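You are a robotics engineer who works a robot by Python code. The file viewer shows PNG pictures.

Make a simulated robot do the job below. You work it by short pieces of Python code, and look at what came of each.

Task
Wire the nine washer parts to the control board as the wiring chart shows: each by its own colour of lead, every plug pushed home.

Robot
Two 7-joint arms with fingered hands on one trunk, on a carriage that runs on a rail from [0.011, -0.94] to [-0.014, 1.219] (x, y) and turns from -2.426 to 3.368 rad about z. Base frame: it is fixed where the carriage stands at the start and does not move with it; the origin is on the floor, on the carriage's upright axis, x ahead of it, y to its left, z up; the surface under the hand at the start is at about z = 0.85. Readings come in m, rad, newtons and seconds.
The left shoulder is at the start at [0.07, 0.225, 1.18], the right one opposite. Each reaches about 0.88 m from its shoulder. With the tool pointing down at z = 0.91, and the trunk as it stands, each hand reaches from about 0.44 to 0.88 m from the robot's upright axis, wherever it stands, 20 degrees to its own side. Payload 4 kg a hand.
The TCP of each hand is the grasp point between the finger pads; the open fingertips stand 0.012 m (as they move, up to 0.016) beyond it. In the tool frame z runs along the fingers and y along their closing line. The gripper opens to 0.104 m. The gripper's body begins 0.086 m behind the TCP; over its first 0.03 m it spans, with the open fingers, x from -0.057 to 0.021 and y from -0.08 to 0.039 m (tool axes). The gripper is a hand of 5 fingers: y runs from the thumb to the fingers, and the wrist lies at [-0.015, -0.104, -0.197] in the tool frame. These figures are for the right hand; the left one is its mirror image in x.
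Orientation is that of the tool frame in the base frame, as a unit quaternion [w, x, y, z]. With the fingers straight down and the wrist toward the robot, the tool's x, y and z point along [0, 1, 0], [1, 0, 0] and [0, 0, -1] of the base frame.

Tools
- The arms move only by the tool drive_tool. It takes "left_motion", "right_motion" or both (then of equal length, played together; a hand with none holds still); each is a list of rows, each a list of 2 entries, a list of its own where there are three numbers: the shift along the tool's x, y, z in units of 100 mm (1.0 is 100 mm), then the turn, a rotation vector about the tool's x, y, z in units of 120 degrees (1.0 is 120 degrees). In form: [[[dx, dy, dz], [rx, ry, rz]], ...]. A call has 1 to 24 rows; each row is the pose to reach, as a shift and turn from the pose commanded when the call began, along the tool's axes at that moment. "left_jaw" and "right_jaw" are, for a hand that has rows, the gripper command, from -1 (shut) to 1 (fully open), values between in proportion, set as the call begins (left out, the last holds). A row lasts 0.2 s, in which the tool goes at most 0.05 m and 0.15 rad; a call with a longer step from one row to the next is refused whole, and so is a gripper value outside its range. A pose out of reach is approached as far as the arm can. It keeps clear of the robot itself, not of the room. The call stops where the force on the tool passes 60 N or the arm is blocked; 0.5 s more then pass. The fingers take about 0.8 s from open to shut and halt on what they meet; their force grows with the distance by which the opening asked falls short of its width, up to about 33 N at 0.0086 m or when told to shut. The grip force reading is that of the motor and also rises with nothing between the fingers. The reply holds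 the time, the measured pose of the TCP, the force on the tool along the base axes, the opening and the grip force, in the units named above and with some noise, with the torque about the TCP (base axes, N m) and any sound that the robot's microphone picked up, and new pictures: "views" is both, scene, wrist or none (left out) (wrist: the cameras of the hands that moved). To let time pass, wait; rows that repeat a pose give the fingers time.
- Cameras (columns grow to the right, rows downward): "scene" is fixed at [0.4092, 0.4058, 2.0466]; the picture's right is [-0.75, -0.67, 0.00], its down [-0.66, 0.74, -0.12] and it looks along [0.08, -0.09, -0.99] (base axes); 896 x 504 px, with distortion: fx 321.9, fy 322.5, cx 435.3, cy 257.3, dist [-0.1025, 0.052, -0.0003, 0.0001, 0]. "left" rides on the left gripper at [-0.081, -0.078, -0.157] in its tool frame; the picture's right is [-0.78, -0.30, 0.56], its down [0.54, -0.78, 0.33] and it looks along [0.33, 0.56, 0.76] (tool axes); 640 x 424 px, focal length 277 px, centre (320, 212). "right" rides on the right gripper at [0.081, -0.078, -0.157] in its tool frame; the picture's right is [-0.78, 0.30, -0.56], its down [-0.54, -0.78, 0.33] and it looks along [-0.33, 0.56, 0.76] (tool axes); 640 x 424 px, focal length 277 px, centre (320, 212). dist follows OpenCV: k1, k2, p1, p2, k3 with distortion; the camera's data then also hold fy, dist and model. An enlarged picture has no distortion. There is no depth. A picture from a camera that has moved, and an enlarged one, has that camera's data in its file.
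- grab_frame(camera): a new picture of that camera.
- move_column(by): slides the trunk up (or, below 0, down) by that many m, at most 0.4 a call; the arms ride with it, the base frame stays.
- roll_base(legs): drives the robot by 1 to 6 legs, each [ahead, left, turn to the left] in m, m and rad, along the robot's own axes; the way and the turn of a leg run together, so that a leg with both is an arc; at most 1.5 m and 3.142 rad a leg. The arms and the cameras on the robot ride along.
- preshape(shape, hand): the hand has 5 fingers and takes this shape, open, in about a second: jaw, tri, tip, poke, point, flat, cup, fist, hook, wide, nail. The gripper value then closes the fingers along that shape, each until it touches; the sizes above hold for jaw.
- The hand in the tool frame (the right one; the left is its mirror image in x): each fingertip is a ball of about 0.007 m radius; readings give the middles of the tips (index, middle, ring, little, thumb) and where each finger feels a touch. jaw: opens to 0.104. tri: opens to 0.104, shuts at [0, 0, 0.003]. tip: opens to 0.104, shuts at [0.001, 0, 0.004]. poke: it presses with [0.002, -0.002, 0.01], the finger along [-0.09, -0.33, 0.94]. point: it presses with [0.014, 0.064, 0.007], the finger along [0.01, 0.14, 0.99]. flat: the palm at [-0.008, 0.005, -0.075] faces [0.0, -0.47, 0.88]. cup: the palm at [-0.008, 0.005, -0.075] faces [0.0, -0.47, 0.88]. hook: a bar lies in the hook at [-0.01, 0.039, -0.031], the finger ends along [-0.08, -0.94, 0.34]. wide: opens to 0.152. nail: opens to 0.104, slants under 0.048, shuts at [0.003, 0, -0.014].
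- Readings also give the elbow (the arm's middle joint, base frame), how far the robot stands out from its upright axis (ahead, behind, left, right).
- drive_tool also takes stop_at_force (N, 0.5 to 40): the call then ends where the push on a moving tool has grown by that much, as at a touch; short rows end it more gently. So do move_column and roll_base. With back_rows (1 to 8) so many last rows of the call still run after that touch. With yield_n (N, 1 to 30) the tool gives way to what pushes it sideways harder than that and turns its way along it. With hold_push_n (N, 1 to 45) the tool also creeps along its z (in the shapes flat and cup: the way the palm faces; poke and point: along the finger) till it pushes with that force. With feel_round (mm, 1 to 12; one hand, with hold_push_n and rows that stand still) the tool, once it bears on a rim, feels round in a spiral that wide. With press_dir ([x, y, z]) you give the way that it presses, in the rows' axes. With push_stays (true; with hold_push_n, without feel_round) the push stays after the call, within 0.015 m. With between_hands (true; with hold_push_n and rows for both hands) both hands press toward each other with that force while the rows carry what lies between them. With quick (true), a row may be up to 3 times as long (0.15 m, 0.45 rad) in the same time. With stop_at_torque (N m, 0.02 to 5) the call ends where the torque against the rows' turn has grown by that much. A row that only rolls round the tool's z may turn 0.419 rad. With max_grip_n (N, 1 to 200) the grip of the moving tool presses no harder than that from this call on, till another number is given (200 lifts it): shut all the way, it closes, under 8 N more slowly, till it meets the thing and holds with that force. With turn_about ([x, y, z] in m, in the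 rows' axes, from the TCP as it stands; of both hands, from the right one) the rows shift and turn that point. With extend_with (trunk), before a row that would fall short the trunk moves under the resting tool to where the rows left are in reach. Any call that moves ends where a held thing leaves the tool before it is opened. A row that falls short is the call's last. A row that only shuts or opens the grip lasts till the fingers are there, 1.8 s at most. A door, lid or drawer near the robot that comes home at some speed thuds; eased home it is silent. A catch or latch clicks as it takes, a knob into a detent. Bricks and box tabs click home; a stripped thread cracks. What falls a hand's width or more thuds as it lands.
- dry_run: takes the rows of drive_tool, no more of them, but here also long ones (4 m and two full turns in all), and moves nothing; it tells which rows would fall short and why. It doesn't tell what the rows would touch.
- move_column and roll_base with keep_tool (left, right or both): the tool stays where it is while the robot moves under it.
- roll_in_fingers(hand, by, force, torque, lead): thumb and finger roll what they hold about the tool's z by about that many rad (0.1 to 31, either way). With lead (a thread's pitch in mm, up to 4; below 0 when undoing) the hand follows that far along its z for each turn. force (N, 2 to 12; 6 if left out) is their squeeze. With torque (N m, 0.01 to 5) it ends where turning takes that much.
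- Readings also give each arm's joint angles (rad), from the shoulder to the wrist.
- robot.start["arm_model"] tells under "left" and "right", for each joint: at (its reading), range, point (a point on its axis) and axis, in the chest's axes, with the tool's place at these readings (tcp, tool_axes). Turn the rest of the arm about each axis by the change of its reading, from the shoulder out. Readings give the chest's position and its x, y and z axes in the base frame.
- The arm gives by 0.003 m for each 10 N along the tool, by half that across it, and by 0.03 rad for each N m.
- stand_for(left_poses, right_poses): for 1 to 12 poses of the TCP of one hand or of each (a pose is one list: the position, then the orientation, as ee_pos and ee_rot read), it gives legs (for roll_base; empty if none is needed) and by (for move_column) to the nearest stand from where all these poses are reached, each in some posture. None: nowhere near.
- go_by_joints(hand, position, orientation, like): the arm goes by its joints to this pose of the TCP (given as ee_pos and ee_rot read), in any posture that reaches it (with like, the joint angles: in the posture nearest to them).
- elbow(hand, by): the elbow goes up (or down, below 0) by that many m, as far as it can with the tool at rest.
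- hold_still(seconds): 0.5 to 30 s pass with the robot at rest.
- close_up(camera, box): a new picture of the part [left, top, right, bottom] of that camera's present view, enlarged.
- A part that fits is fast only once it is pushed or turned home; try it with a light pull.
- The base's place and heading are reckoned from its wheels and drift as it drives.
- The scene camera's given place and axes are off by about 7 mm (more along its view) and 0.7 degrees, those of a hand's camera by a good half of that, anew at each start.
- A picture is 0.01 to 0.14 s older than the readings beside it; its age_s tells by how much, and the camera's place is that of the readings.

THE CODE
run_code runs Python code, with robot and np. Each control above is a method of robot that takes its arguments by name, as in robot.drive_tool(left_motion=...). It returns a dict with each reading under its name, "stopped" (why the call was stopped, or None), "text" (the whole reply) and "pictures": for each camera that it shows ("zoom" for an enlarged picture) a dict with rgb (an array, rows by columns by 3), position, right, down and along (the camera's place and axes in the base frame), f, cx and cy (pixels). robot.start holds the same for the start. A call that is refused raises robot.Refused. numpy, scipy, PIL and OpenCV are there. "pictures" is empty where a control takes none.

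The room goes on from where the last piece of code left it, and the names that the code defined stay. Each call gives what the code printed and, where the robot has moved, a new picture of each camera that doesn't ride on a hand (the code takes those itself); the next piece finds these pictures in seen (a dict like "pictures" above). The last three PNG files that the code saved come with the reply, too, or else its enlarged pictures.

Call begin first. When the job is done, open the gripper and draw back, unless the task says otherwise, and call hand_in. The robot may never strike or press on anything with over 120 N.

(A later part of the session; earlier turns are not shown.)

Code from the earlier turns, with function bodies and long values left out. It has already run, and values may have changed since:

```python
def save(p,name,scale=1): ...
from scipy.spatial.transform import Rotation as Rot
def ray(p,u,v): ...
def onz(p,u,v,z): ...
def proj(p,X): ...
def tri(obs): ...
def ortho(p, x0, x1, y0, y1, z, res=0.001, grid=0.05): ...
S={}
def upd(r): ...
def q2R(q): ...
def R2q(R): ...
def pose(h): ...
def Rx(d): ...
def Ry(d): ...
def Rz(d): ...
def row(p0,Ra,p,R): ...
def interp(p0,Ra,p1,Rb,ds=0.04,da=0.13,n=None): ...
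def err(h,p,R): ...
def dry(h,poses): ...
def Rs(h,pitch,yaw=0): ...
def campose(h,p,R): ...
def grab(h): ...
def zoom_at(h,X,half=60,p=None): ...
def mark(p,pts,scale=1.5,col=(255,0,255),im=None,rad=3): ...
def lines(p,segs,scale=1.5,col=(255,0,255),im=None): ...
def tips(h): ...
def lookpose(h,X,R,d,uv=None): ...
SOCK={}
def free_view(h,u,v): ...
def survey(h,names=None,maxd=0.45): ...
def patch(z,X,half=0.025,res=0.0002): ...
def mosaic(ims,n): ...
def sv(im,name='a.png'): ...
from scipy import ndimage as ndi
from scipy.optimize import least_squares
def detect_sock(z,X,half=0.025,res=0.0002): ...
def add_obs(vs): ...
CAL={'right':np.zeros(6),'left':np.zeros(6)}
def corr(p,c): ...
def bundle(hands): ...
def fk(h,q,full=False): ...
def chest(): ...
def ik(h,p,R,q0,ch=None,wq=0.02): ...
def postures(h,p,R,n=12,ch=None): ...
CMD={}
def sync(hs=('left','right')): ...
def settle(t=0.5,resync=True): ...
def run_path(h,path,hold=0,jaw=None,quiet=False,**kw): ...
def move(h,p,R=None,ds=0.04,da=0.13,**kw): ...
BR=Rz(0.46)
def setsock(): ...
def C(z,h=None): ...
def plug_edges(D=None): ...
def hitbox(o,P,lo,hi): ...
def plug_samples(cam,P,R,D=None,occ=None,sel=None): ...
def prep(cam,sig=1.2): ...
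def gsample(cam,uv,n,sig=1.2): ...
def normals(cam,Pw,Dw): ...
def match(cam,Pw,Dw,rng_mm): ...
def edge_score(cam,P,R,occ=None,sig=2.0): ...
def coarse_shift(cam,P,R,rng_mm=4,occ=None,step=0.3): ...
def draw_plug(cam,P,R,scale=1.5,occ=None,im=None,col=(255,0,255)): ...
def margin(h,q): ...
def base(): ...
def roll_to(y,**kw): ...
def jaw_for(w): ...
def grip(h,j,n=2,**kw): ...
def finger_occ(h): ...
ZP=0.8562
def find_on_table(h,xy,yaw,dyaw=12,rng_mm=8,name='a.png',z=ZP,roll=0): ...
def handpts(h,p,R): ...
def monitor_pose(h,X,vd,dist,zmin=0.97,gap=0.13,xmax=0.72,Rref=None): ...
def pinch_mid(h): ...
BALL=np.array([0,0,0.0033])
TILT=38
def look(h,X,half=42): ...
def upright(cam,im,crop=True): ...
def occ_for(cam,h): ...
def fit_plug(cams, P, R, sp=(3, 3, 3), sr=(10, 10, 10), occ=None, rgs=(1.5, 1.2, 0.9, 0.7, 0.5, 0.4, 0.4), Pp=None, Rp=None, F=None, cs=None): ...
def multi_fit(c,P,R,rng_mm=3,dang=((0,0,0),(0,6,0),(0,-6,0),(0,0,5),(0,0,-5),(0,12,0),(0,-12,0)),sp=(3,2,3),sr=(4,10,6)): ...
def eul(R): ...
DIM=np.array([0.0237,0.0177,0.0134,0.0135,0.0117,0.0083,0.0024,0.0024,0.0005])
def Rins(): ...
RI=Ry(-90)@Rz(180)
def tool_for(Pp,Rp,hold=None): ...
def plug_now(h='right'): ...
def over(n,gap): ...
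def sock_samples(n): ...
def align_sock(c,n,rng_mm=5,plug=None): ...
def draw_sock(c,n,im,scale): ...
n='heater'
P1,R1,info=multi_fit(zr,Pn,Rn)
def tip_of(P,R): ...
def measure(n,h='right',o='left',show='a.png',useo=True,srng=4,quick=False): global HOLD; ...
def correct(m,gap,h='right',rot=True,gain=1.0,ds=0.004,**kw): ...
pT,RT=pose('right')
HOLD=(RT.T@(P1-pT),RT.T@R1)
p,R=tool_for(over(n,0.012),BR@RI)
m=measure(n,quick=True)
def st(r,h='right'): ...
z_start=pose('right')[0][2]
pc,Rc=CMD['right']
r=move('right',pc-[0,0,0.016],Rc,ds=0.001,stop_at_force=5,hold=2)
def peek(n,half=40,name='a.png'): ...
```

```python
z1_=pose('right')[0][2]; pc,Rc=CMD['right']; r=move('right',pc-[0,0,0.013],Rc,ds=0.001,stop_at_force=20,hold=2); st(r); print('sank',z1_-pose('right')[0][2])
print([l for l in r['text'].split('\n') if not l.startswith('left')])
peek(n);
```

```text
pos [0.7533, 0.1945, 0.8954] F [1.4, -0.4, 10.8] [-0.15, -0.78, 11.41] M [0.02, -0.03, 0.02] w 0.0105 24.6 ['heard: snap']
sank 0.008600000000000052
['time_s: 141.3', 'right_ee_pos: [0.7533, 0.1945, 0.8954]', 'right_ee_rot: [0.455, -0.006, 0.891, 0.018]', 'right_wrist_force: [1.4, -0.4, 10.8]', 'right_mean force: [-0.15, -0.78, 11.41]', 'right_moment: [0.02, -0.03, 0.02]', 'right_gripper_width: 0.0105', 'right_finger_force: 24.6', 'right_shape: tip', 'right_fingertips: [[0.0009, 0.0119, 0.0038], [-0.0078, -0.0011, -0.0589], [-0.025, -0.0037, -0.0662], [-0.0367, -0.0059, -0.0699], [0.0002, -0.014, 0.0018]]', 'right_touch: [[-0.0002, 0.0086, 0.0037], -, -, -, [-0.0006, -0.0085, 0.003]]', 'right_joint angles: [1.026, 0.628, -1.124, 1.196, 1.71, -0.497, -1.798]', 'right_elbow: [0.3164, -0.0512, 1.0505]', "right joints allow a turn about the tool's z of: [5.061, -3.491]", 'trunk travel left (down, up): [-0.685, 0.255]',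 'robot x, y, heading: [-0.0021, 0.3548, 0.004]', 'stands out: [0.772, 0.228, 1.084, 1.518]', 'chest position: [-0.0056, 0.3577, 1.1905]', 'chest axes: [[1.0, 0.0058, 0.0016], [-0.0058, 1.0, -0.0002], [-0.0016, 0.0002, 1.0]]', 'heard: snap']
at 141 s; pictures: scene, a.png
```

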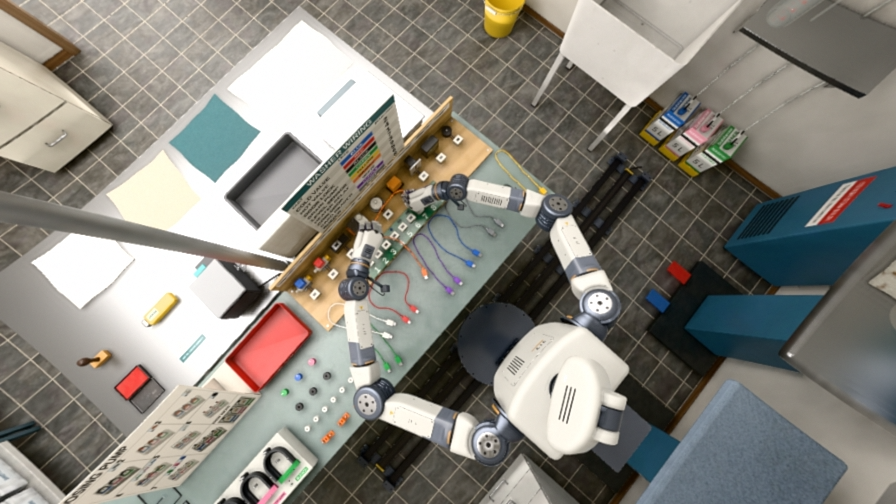

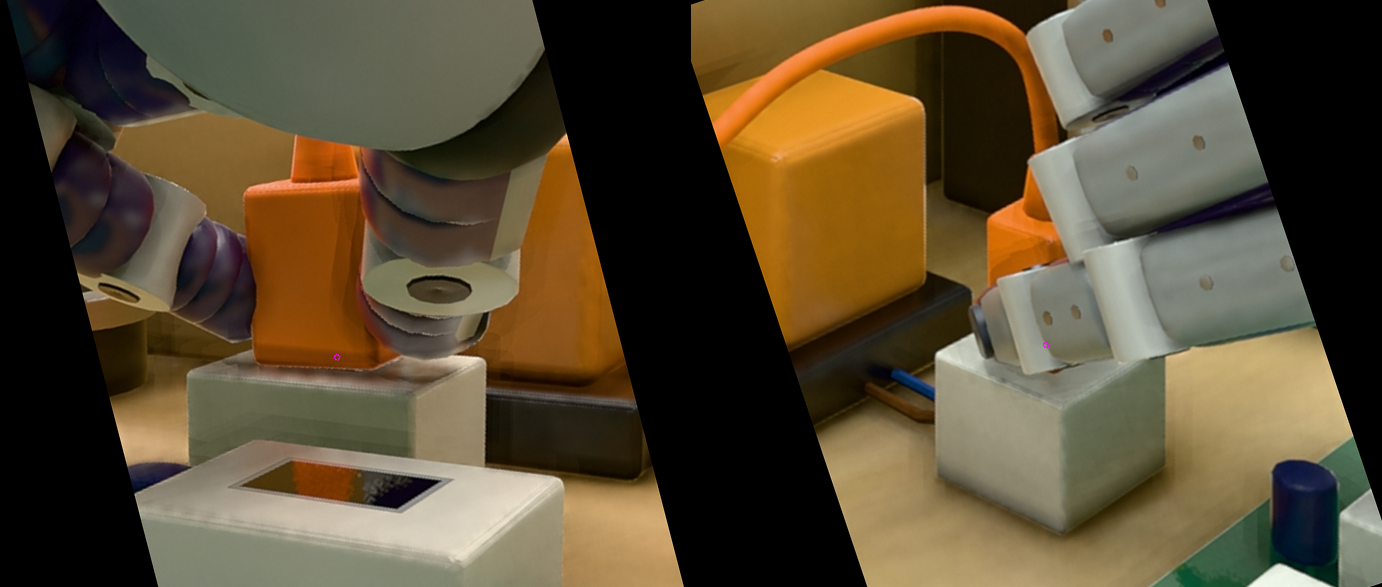

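```python
def release(h='right',w=0.032,back=0.05,up=0.03):
    pc,Rc=CMD[h]; f=S[h+'_wrist_force'][2]
    if f>3: r=move(h,pc+[0,0,min(0.006,(f-2)*0.00033)],Rc,ds=0.002,hold=2); st(r,h)
    r=grip(h,jaw_for(w),n=4); st(r,h)
    pc,Rc=CMD[h]; r=move(h,pc-Rc[:,2]*0.025,Rc,ds=0.005,stop_at_force=4)
    if r['stopped']: return r
    pc,Rc=CMD[h]; r=move(h,pc-Rc[:,2]*(back-0.025)+[0,0,up],Rc,ds=0.01,stop_at_force=4); st(r,h); return r
release(); settle()
def overview(name='o.png',box=[270,100,570,385],x0=0.28,x1=0.85,y0=-0.2,y1=0.8,z=0.87,res=0.0008):
    a=robot.close_up(camera='scene',box=[270,200,470,385])['pictures']['zoom']; b=robot.close_up(camera='scene',box=[375,95,575,290])['pictures']['zoom']
    A=ortho(a,x0,x1,y0,y1,z,res); B=ortho(b,x0,x1,y0,y1,z,res)
    ok=ndi.binary_erosion(ortho(dict(a,rgb=np.full_like(a['rgb'],255)),x0,x1,y0,y1,z,res,0)[...,0]>250,iterations=2,border_value=1)
    B[ok]=A[ok]; sv(B,name)
a_=look('left',SOCK[n]+[0,0,0.01],36); b_=look('right',SOCK[n]+[0,0,0.01],36)
gl=C(grab('left'),'left')
sv(mosaic([upright(c,mark(c,[SOCK[n]],1.2)) for c in (b_,a_)],2)); sv(upright(gl,mark(gl,[SOCK[n]],1.8)),'l.png'); overview()
```

```text
pos [0.7536, 0.1945, 0.8959] F [-0.4, -1.1, 7.1] [-0.08, -0.77, 7.5] M [0.01, -0.01, 0.02] w 0.0105 24.5 []
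pos [0.7544, 0.194, 0.8977] F [0.7, -0.8, 0.2] [-0.19, -0.23, 0.59] M [-0.01, -0.02, 0.02] w 0.0318 0.1 []
pos [0.7143, 0.1921, 0.9507] F [0.5, -0.5, 0.5] None M [0.02, -0.04, 0.01] w 0.0318 0.1 []
at 150 s; pictures: scene, a.png, l.png, o.png
```

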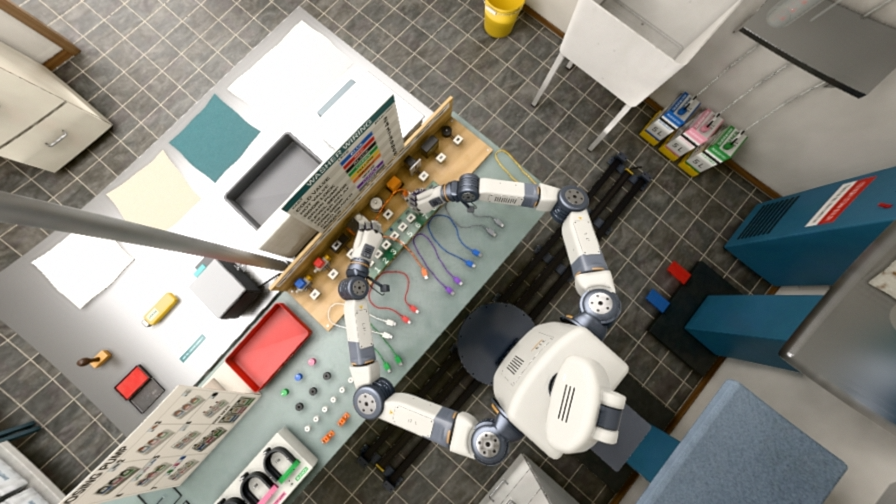

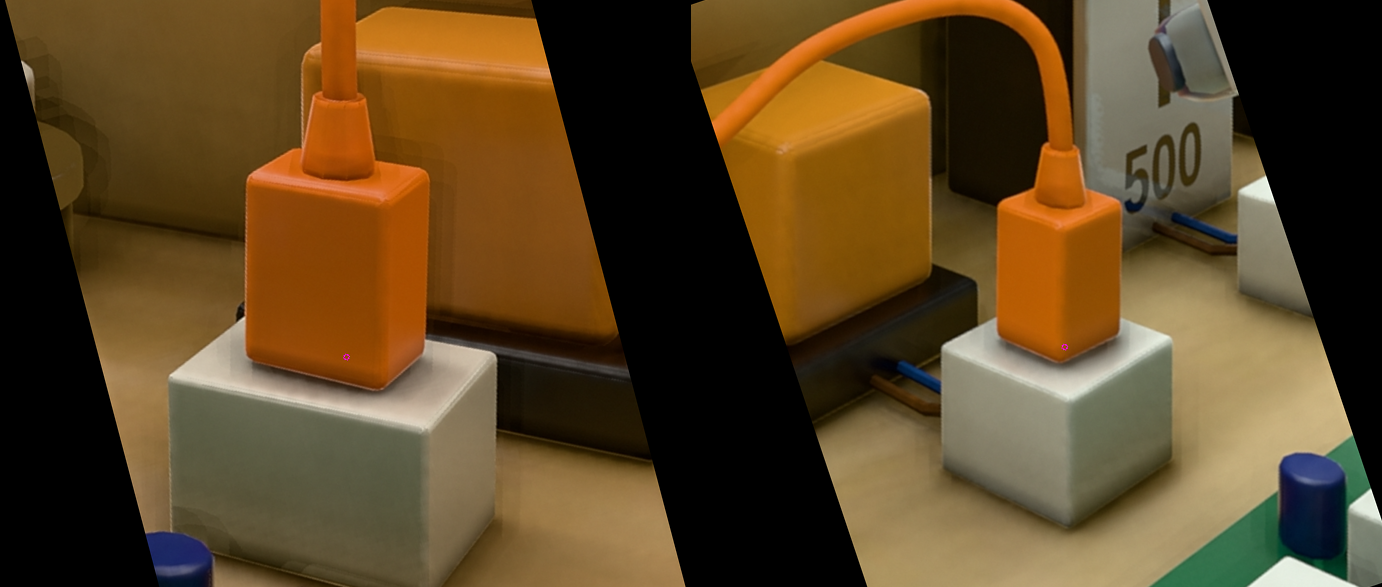

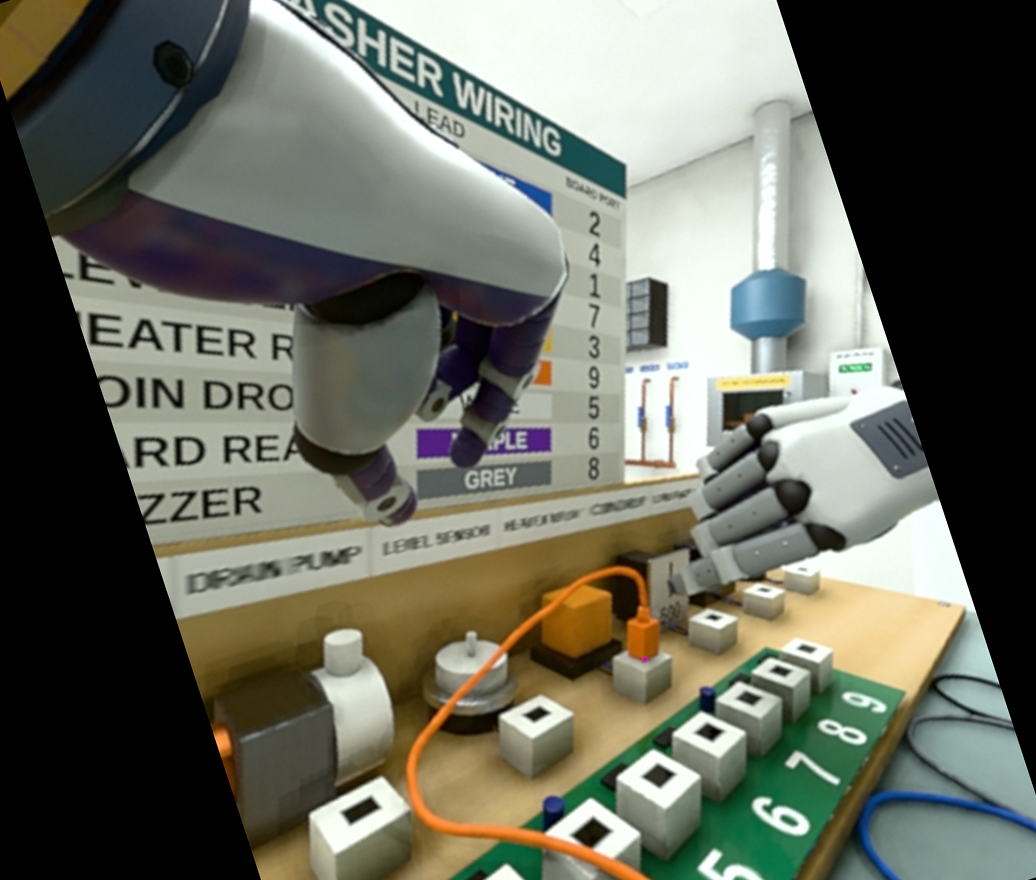

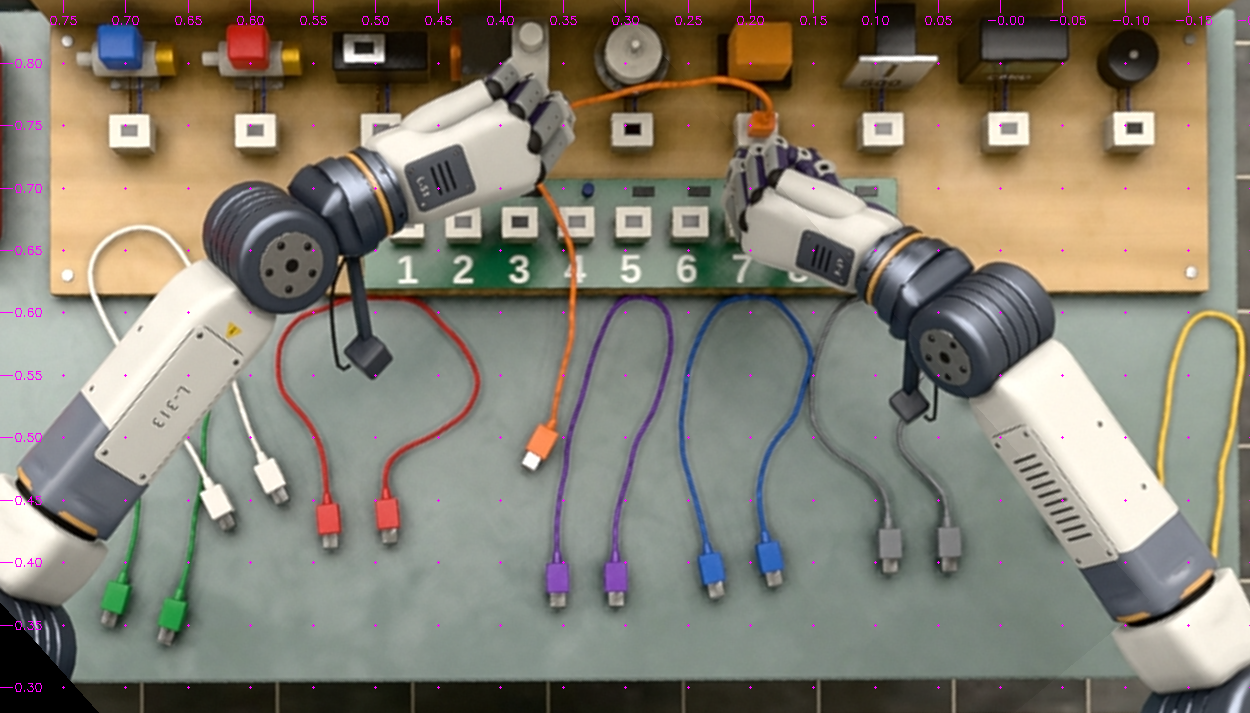

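```python
DONE={'heater':'orange'}
def park_left(dy=0.3,z=1.12,x=0.52):
    pc,Rc=CMD['left']
    if pc[2]<z-0.02: move('left',[min(pc[0],0.70),pc[1]+0.02,z],Rc)
    move('left',[x,base()[1]+dy,z],Rz(0)@Rx(-30)@Rs('left',40))
def hover(xy,yaw,h='right',tilt=None,z=0.925):
    tilt=tilt or TILT; R=Rs(h,-tilt,yaw); sg=1 if h=='right' else -1
    p=np.array([xy[0],xy[1],z])+Rz(yaw)@[0.052,0.006*sg,0]
    pc,Rc=CMD[h]; zt=1.06
    if np.linalg.norm(pc[:2]-p[:2])>0.06 or np.linalg.norm(Rot.from_matrix(R@Rc.T).as_rotvec())>0.5:
        path=interp(pc,Rc,np.array([min(pc[0],0.68),pc[1],max(pc[2],zt-0.02)]),Rc); a,b=path[-1]
        path+=interp(a,b,np.array([p[0],p[1],zt-0.03]),R); r=run_path(h,path,jaw=jaw_for(0.03))
        if r['stopped']: return r
    r=move(h,p,R,ds=0.025); settle(); return r
park_left()
hover([0.497,0.365],-27)
P,R,ya,im=find_on_table('right',[0.497,0.365],-27,name=None)
c=look('right',P,75); sv(mosaic([im,patch(c,P*[1,1,0]+[0,0,0.853],0.06,0.0002)],2)); print(S['right_joint angles'],S['right_elbow'])
```

```text
plug [0.5054 0.3653 0.8563] yaw -27.8 {'n': 66, 'of': 70, 'rms': 0.084, 'sc': 40.4} 0.074
[1.164, 0.45, -1.22, 1.208, 1.997, -1.216, -0.326] [0.3612, 0.0025, 1.0744]
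at 159 s; pictures: scene, a.png
```

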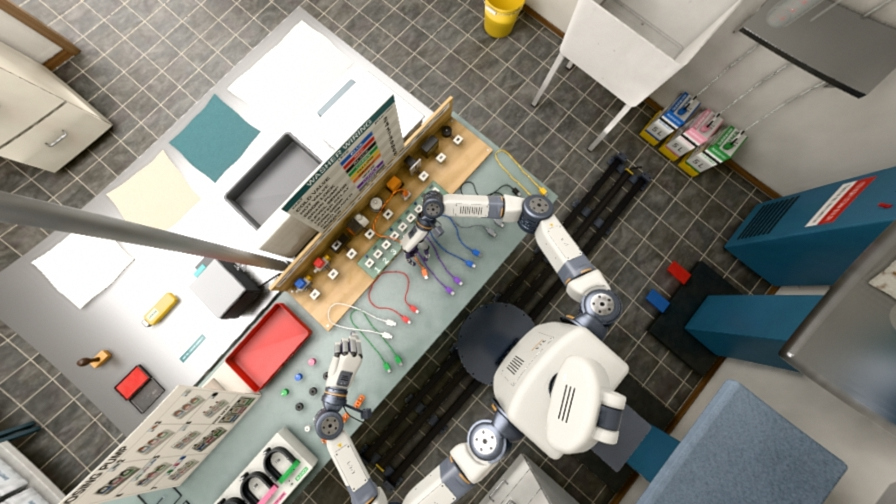

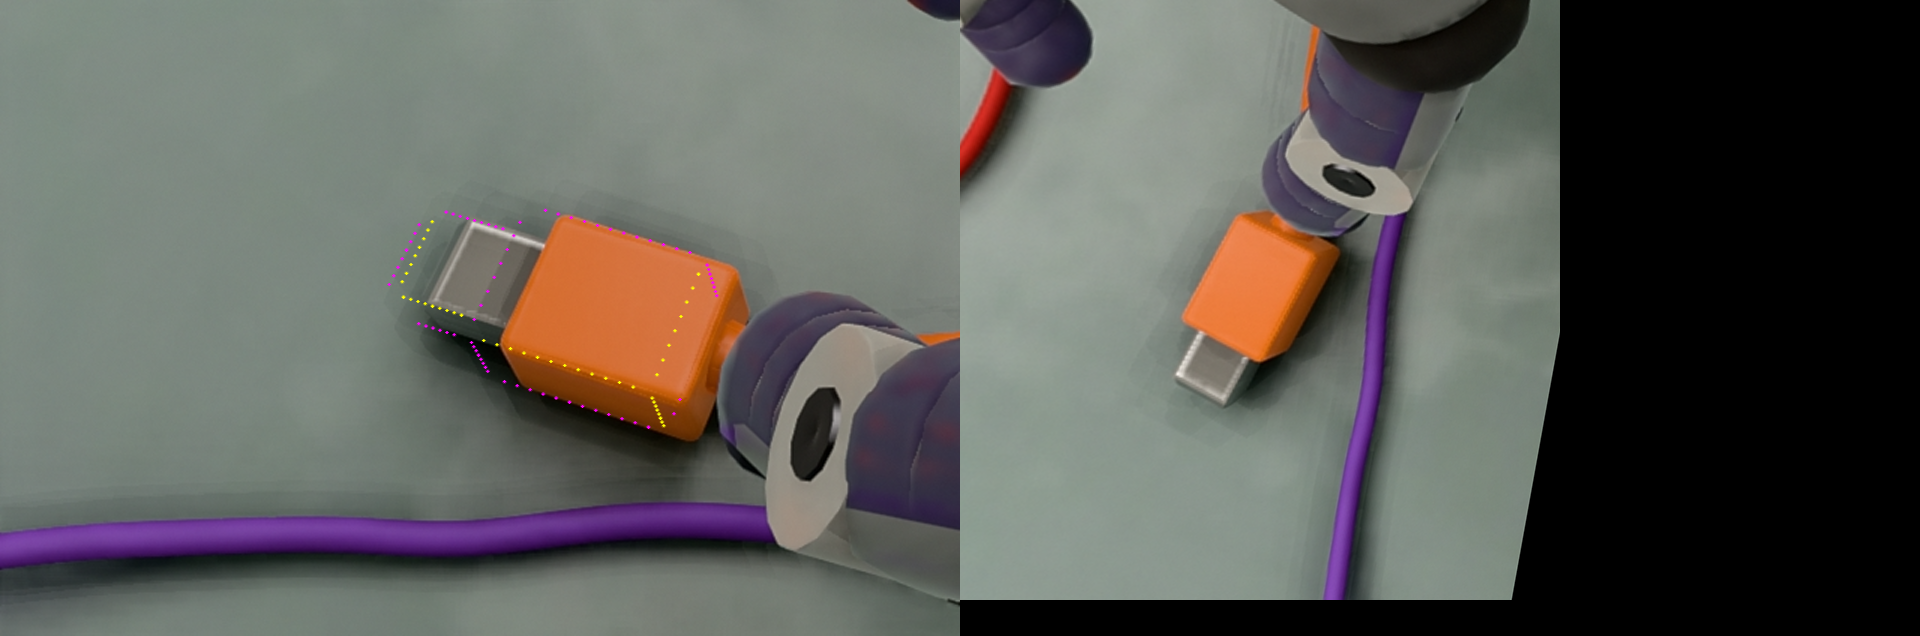

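```python
sc0=robot.start['pictures']['scene']
prs=[((0.673,0.294),SOCK['p5']),((0.745,0.697),SOCK['cold']),((0.747,-0.107),SOCK['buzzer']),((0.746,0.2945),SOCK['level']),((0.672,0.430),SOCK['p2']),((0.385,0.307),np.array([0.4008,0.3013,0.862]))]
def f(x): return np.concatenate([(proj(corr(sc0,x),X)[0]-proj(sc0,[a[0],a[1],0.87])[0])*3.6 for a,X in prs]+[x[:3]/0.01,x[3:]/0.015])
s=least_squares(f,np.zeros(6),x_scale=0.01); CAL['scene']=s.x; print(s.x,s.fun.round(1))
def overview(name='o.png',x0=0.28,x1=0.85,y0=-0.2,y1=0.8,z=0.858,res=0.0008):
    a=corr(robot.close_up(camera='scene',box=[270,200,470,385])['pictures']['zoom'],CAL['scene']); b=corr(robot.close_up(camera='scene',box=[375,95,575,290])['pictures']['zoom'],CAL['scene'])
    A=ortho(a,x0,x1,y0,y1,z,res); B=ortho(b,x0,x1,y0,y1,z,res)
    ok=ndi.binary_erosion(ortho(dict(a,rgb=np.full_like(a['rgb'],255)),x0,x1,y0,y1,z,res,0)[...,0]>250,iterations=2,border_value=1)
    B[ok]=A[ok]; sv(B,name)
def find_on_table(h,xy,yaw,dyaw=12,rng_mm=13,name='a.png',z=ZP,roll=0):
    X=np.array([xy[0],xy[1],z]); c=look(h,X+Rz(180+yaw)@[0.005,0,0],46); cand=[]; occ=c['occ']=occ_for(c,h)
    for ya in np.arange(yaw-dyaw,yaw+dyaw+0.1,3):
        R=Rz(180+ya)@Rx(roll); P,sc=coarse_shift(c,X,R,rng_mm,occ,0.5); cand.append((sc,P,R))
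    cand.sort(key=lambda t:-t[0]); best=None
    for sc,P,R in cand[:3]:
        d=P-c['position']; P=c['position']+d*(z-c['position'][2])/d[2]; P,sc=coarse_shift(c,P,R,2,occ,0.25)
        P,R,info=fit_plug([c],P,R,sp=(5,5,0.7),sr=(2,2,8),F=np.eye(3),rgs=(1.2,0.9,0.7,0.5,0.4,0.4))
        if best is None or info['sc']>best[2]['sc']: best=(P,R,info,sc)
    P,R,info,sc=best
    im=draw_plug(c,P,R,1.2,occ)
    if name: sv(im,name)
    ya=np.degrees(np.arctan2(-R[1,0],-R[0,0])); print('plug',P,'yaw',round(ya,1),eul(R),info,round(sc,3))
    return P,R,ya,im
P,R,ya,im=find_on_table('right',[0.507,0.363],-27)
```

```text
[ 0.0007 -0.0009 -0.0003  0.0098 -0.0074 -0.0044] [ 0.9  0.5 -0.5  0.4  0.6 -0.2  0.   0.2 -0.1  0.6 -0.9 -1.5  0.1 -0.1 -0.   0.7 -0.5 -0.3]
plug [0.5089 0.3635 0.8561] yaw -28.2 [151.8   1.    0.6] {'n': 102, 'of': 105, 'rms': 0.073, 'sc': 68.4} 0.142
at 159 s; pictures: a.png
```

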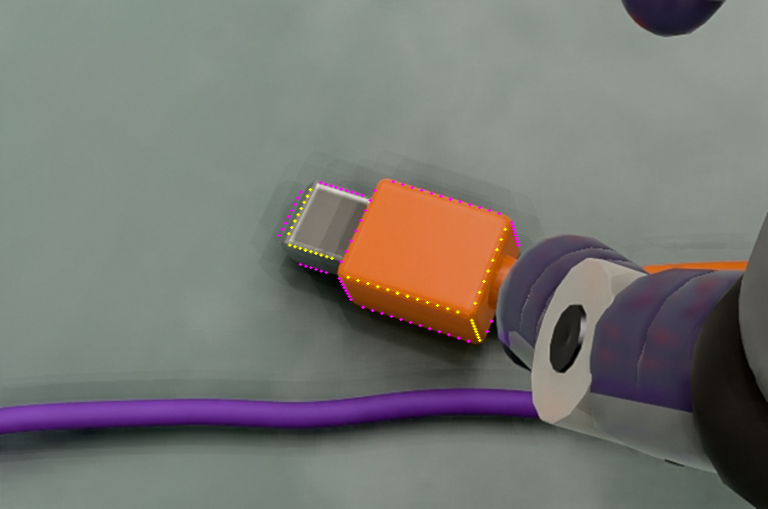

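```python
def servo(h,p,R,tol=0.7,it=2,**kw):
    for i in range(it):
        settle(resync=False); e,ea=err(h,p,R)
        if np.linalg.norm(e)<tol: break
        pc,Rc=CMD[h]; r=move(h,pc-e/1000,Rot.from_rotvec(-np.radians(ea)).as_matrix()@Rc,ds=0.005,**kw)
        if r['stopped']: return r
def descend(P,R,h='right',w=0.030,side=0.0,back=0.0035,tilt=None,zt=0.8592):
    ya=np.degrees(np.arctan2(-R[1,0],-R[0,0])); Rg=Rs(h,-(tilt or TILT),ya); G=P+Rz(ya)@[back,side,0]; G[2]=zt
    move(h,G+[0,0,0.03]-Rg@BALL,Rg,ds=0.02,jaw=jaw_for(w)); servo(h,G+[0,0,0.03]-Rg@BALL,Rg,it=1)
    pc,Rc=CMD[h]; r=move(h,pc-[0,0,0.023],Rc,ds=0.005,stop_at_force=3)
    if not r['stopped']:
        pc,Rc=CMD[h]; r=move(h,pc-[0,0,0.012],Rc,ds=0.001,stop_at_force=2.5,hold=1,quiet=True)
    p,Rm=pose(h); b=p+Rm@pinch_mid(h); print('ball mid - plug (along back, side, up) mm',(Rz(-ya)@(b-P)*1000).round(1),'ballz',b[2].round(4),bool(r['stopped']),'touch',[i for i,t in enumerate(r.get(h+'_touch') or []) if t],r[h+'_wrist_force'])
    return b[2]
def inhand(h='right',show='a.png',Pn=None,Rn=None,rng_mm=3.5):
    global HOLD
    if Pn is None: Pn,Rn=plug_now(h)
    c=look(h,Pn+Rn[:,0]*0.005,42); c['occ']=occ_for(c,h); P,R,info=multi_fit(c,Pn,Rn,rng_mm); pT,RT=pose(h); HOLD=(RT.T@(P-pT),RT.T@R)
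    d=R.T@(pT+RT@pinch_mid(h)-P)*1000
    print('in hand: ball in plug frame mm',d.round(1),'axis in tool',HOLD[1][:,0].round(3),'wide',HOLD[1][:,1].round(3),info,'w',S[h+'_gripper_width'],S[h+'_finger_force'])
    im=draw_plug(c,P,R,1.2,c['occ'])
    if show: sv(im,show)
    return im
def close_lift(P,R,h='right',lift=0.035,show='a.png'):
    global HOLD
    r=grip(h,-1,n=3,max_grip_n=14); r=grip(h,-1,n=3,max_grip_n=24)
    pT,RT=pose(h); t=RT.T@(P-pT); t[1]=-0.0007; HOLD=(t,RT.T@R)
    pc,Rc=CMD[h]; r=move(h,pc+[0,0,lift],Rc,ds=0.008,stop_at_force=6); settle()
    return inhand(h,show)
bz=descend(P,R,w=0.026,side=0.001)
c=look('right',P,50); sv(draw_plug(c,P,R,1.2))
```

```text
ball mid - plug (along back, side, up) mm [ 5.3 -2.4  4.3] ballz 0.8605 True touch [] [-0.2, -1.1, 0.7]
at 164 s; pictures: scene, a.png
```

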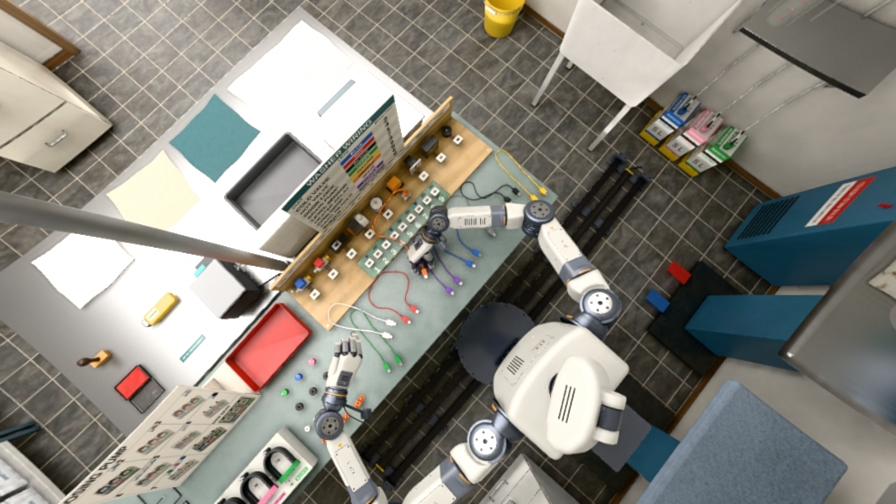

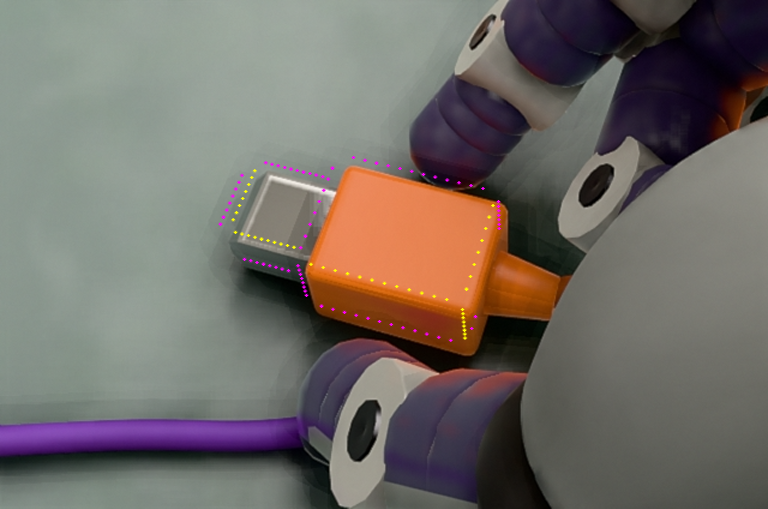

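```python
def relook(P,R,h='right',show=None):
    c=look(h,P+R[:,0]*0.004,45); c['occ']=occ_for(c,h); P1,sc=coarse_shift(c,P,R,4,c['occ'])
    P1,R1,info=fit_plug([c],P1,R,sp=(3,3,2),sr=(1.5,1.5,5),F=np.eye(3),rgs=(1.0,0.8,0.6,0.5,0.4)); pT,RT=pose(h)
    print('relook: ball in plug frame',(R1.T@(pT+RT@pinch_mid(h)-P1)*1000).round(1),'moved',((P1-P)*1000).round(1),info)
    if show: sv(draw_plug(c,P1,R1,1.2,c['occ']),show)
    return P1,R1
P1,R1=relook(P,R)
pc,Rc=CMD['right']; r=move('right',pc+Rz(ya)@[0,0.002,-0.003],Rc,ds=0.001,stop_at_force=3,hold=2); st(r); print(r.get('right_touch'))
P1,R1=relook(P1,R1)
close_lift(P1,R1);
```

```text
relook: ball in plug frame [-4.   1.6  5.5] moved [ 0.9 -1.4 -1.3] {'n': 105, 'of': 108, 'rms': 0.095, 'sc': 63.2}
STOPPED stopped in row 4 (right hand): the force on the tool changed by as much as was asked; the commanded pose now lies on the row's line, as far along as the tool got
pos [0.5154, 0.3582, 0.8631] F [-1.0, -1.1, 3.7] None M [-0.04, 0.04, 0.02] w 0.0235 0.0 []
None
relook: ball in plug frame [-4.3  1.9  4.4] moved [0.9 0.8 0.3] {'n': 108, 'of': 112, 'rms': 0.093, 'sc': 65.9}
in hand: ball in plug frame mm [-3.4  1.5  5.8] axis in tool [ 0.754 -0.068  0.653] wide [-0.066 -0.997 -0.028] {'n': 78, 'of': 90, 'rms': 0.084, 'sc': 57.0} w 0.0109 23.5
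at 171 s; pictures: scene, a.png
```

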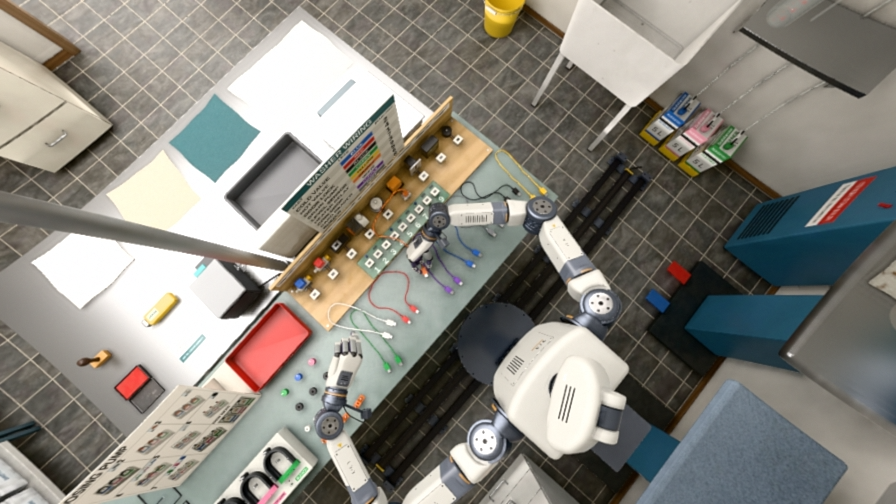

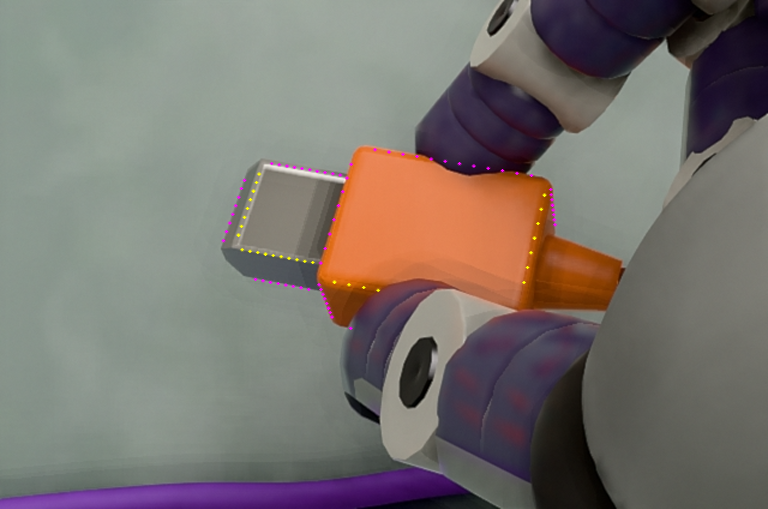

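```python
print(S['right_fingertips'],S.get('right_touch'))
def set_down(xy,yaw,h='right',w=0.03,Rp=None):
    Rp=Rz(180+yaw) if Rp is None else Rp
    p,R=tool_for(np.array([xy[0],xy[1],ZP+0.03]),Rp); move(h,p,R,ds=0.015,da=0.08)
    move(h,p-[0,0,0.024],R,ds=0.006,stop_at_force=3); r=move(h,p-[0,0,0.036],R,ds=0.001,stop_at_force=2.5,quiet=True)
    Pn,Rn=plug_now(h); grip(h,jaw_for(w),n=4); pc,Rc=CMD[h]; move(h,pc+[0,0,0.03],Rc,ds=0.01); return Pn
Pn=set_down([0.485,0.395],-15); print(Pn)
hover(Pn[:2],-15); P,R,ya,im=find_on_table('right',Pn[:2],-15,name='b.png')
bz=descend(P,R); P1,R1=relook(P,R,show='c.png')
```

```text
[[0.0015, 0.0119, 0.0034], [-0.0072, -0.0034, -0.0579], [-0.0255, -0.0033, -0.0658], [-0.0373, -0.0057, -0.0696], [-0.0001, -0.0147, 0.0027]] [[0.0012, 0.0096, 0.004], None, None, None, [-0.0003, -0.009, 0.0036]]
[0.4837 0.3962 0.8541]
plug [0.4849 0.3956 0.856 ] yaw -15.1 [164.9   0.8   0.7] {'n': 102, 'of': 108, 'rms': 0.074, 'sc': 69.0} 0.151
ball mid - plug (along back, side, up) mm [ 2.4 -0.5  3.7] ballz 0.8597 True touch [4] [-0.1, 0.4, 1.7]
relook: ball in plug frame [-2.4 -0.5  3.2] moved [-0.2 -1.1  0.5] {'n': 100, 'of': 113, 'rms': 0.082, 'sc': 64.2}
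at 187 s; pictures: scene, b.png, c.png
```

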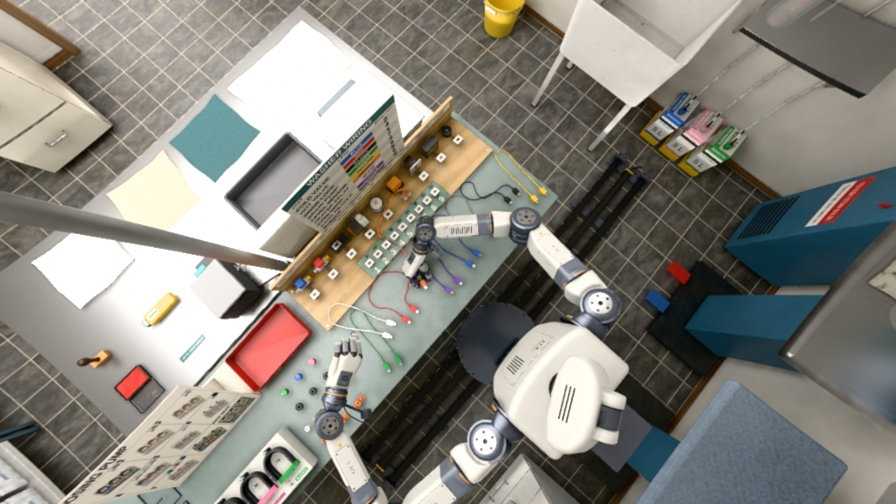

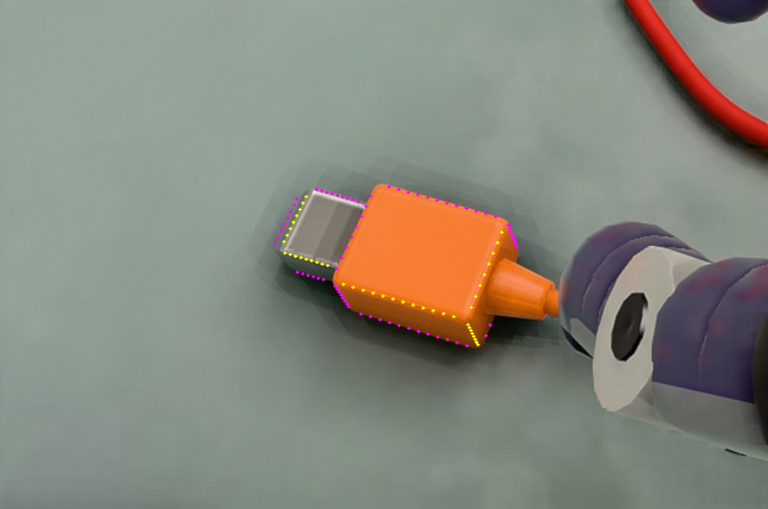

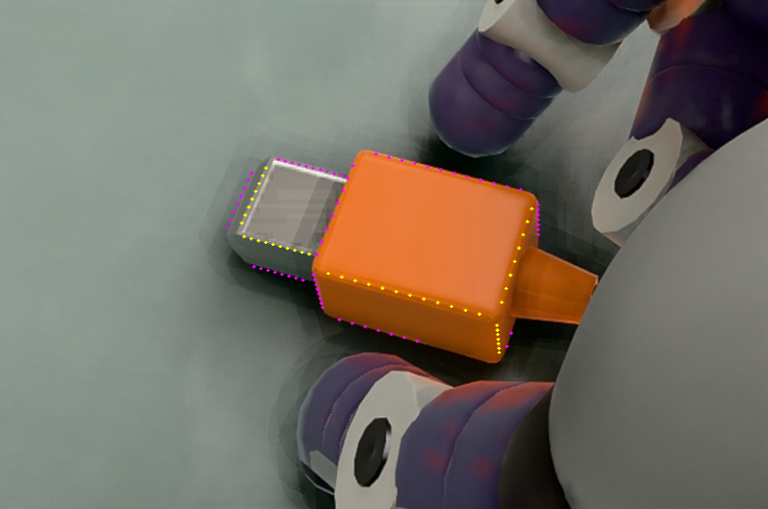

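```python
close_lift(P1,R1,show='b.png')
def carry(P,Rp=None,h='right',ds=0.025,force=6):
    Rp=CMD[h][1]@HOLD[1] if Rp is None else Rp
    p,R=tool_for(np.array(P,float),Rp); r=move(h,p,R,ds=ds,da=0.1,**(dict(stop_at_force=force) if force else {})); return r
def RP(pitch,yaw=0): return Rz(yaw)@Ry(-pitch)@Rz(180)   # plug orientation: pitch 0 flat, 90 tip down
carry([0.52,0.36,1.08],RP(30,-10),force=None)
roll_to(0.17)
carry([0.54,-0.06,1.02],RP(45,10),force=None)
overview('o.png'); print(S['right_wrist_force'])
```

```text
in hand: ball in plug frame mm [-2.6  0.1  4.7] axis in tool [ 0.759 -0.006  0.651] wide [ 0.005 -1.    -0.014] {'n': 79, 'of': 89, 'rms': 0.078, 'sc': 58.8} w 0.0135 11.3
[0.7, 0.2, 0.4]
at 200 s; pictures: scene, b.png, o.png
```

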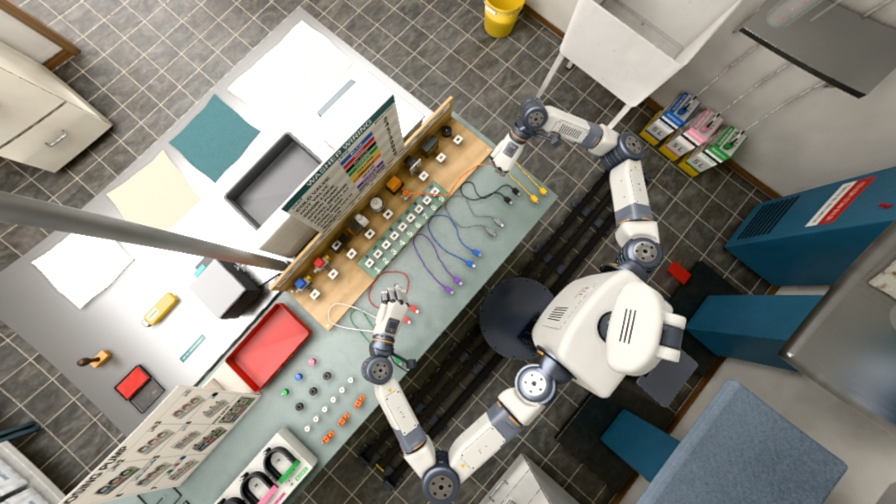

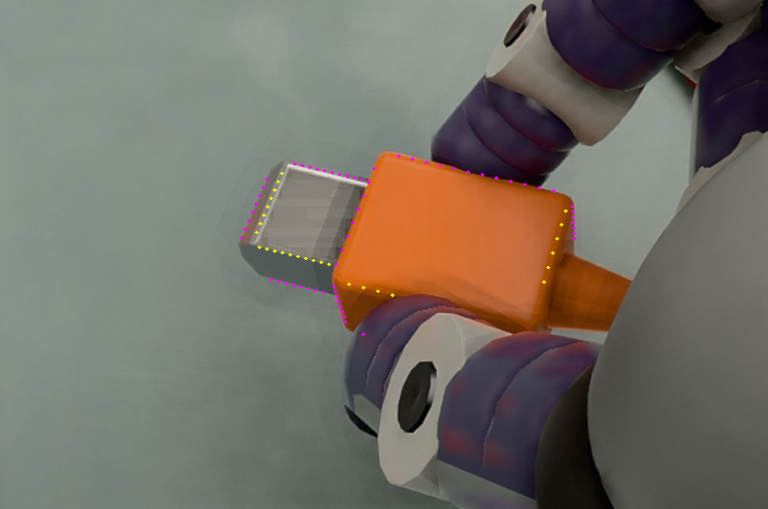

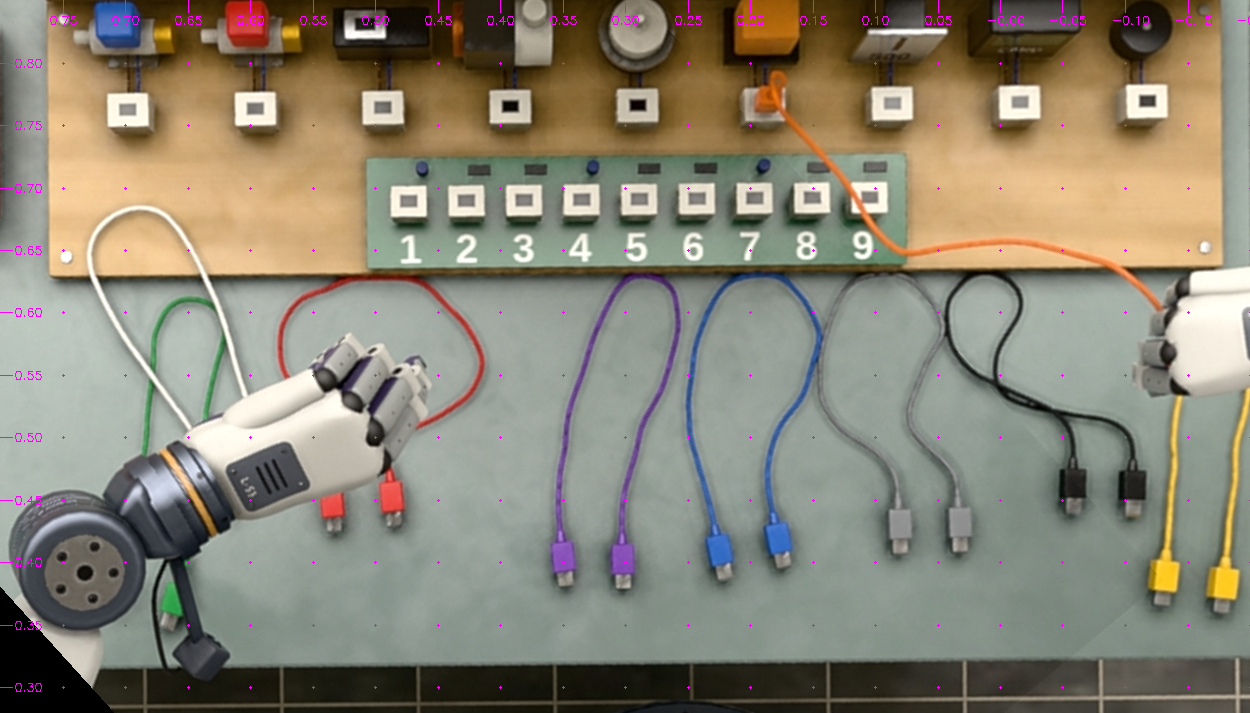

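```python
carry([0.70,-0.16,1.03],RP(80,0),force=None); settle()
overview('b.png',x0=0.5,y1=0.4,y0=-0.3)
carry([0.68,-0.02,0.98],RP(90,0),force=None)
carry(over('p9',0.05),BR@RI,force=None); 
mp=monitor_pose('left',SOCK['p9'],[0.35,-0.83,-0.43],0.38,zmin=0.98,xmax=0.75)
if mp: move('left',*mp)
settle()
overview('o.png',x0=0.5,y1=0.4,y0=-0.3)
def wide_left(X,half=90,name='l.png'):
    c=look('left',X,half); sv(upright(c,mark(c,list(SOCK.values()),1.6)),name)
wide_left(SOCK['p9']+[0,0,0.03]); print(S['right_finger_force'])
```

```text
monitor (0, -30, 40) [0.7148 0.3271 1.0316] [ 1.23  0.78 -1.22  1.31 -0.74  0.6   1.39]
10.4
at 212 s; pictures: scene, b.png, o.png, l.png
```

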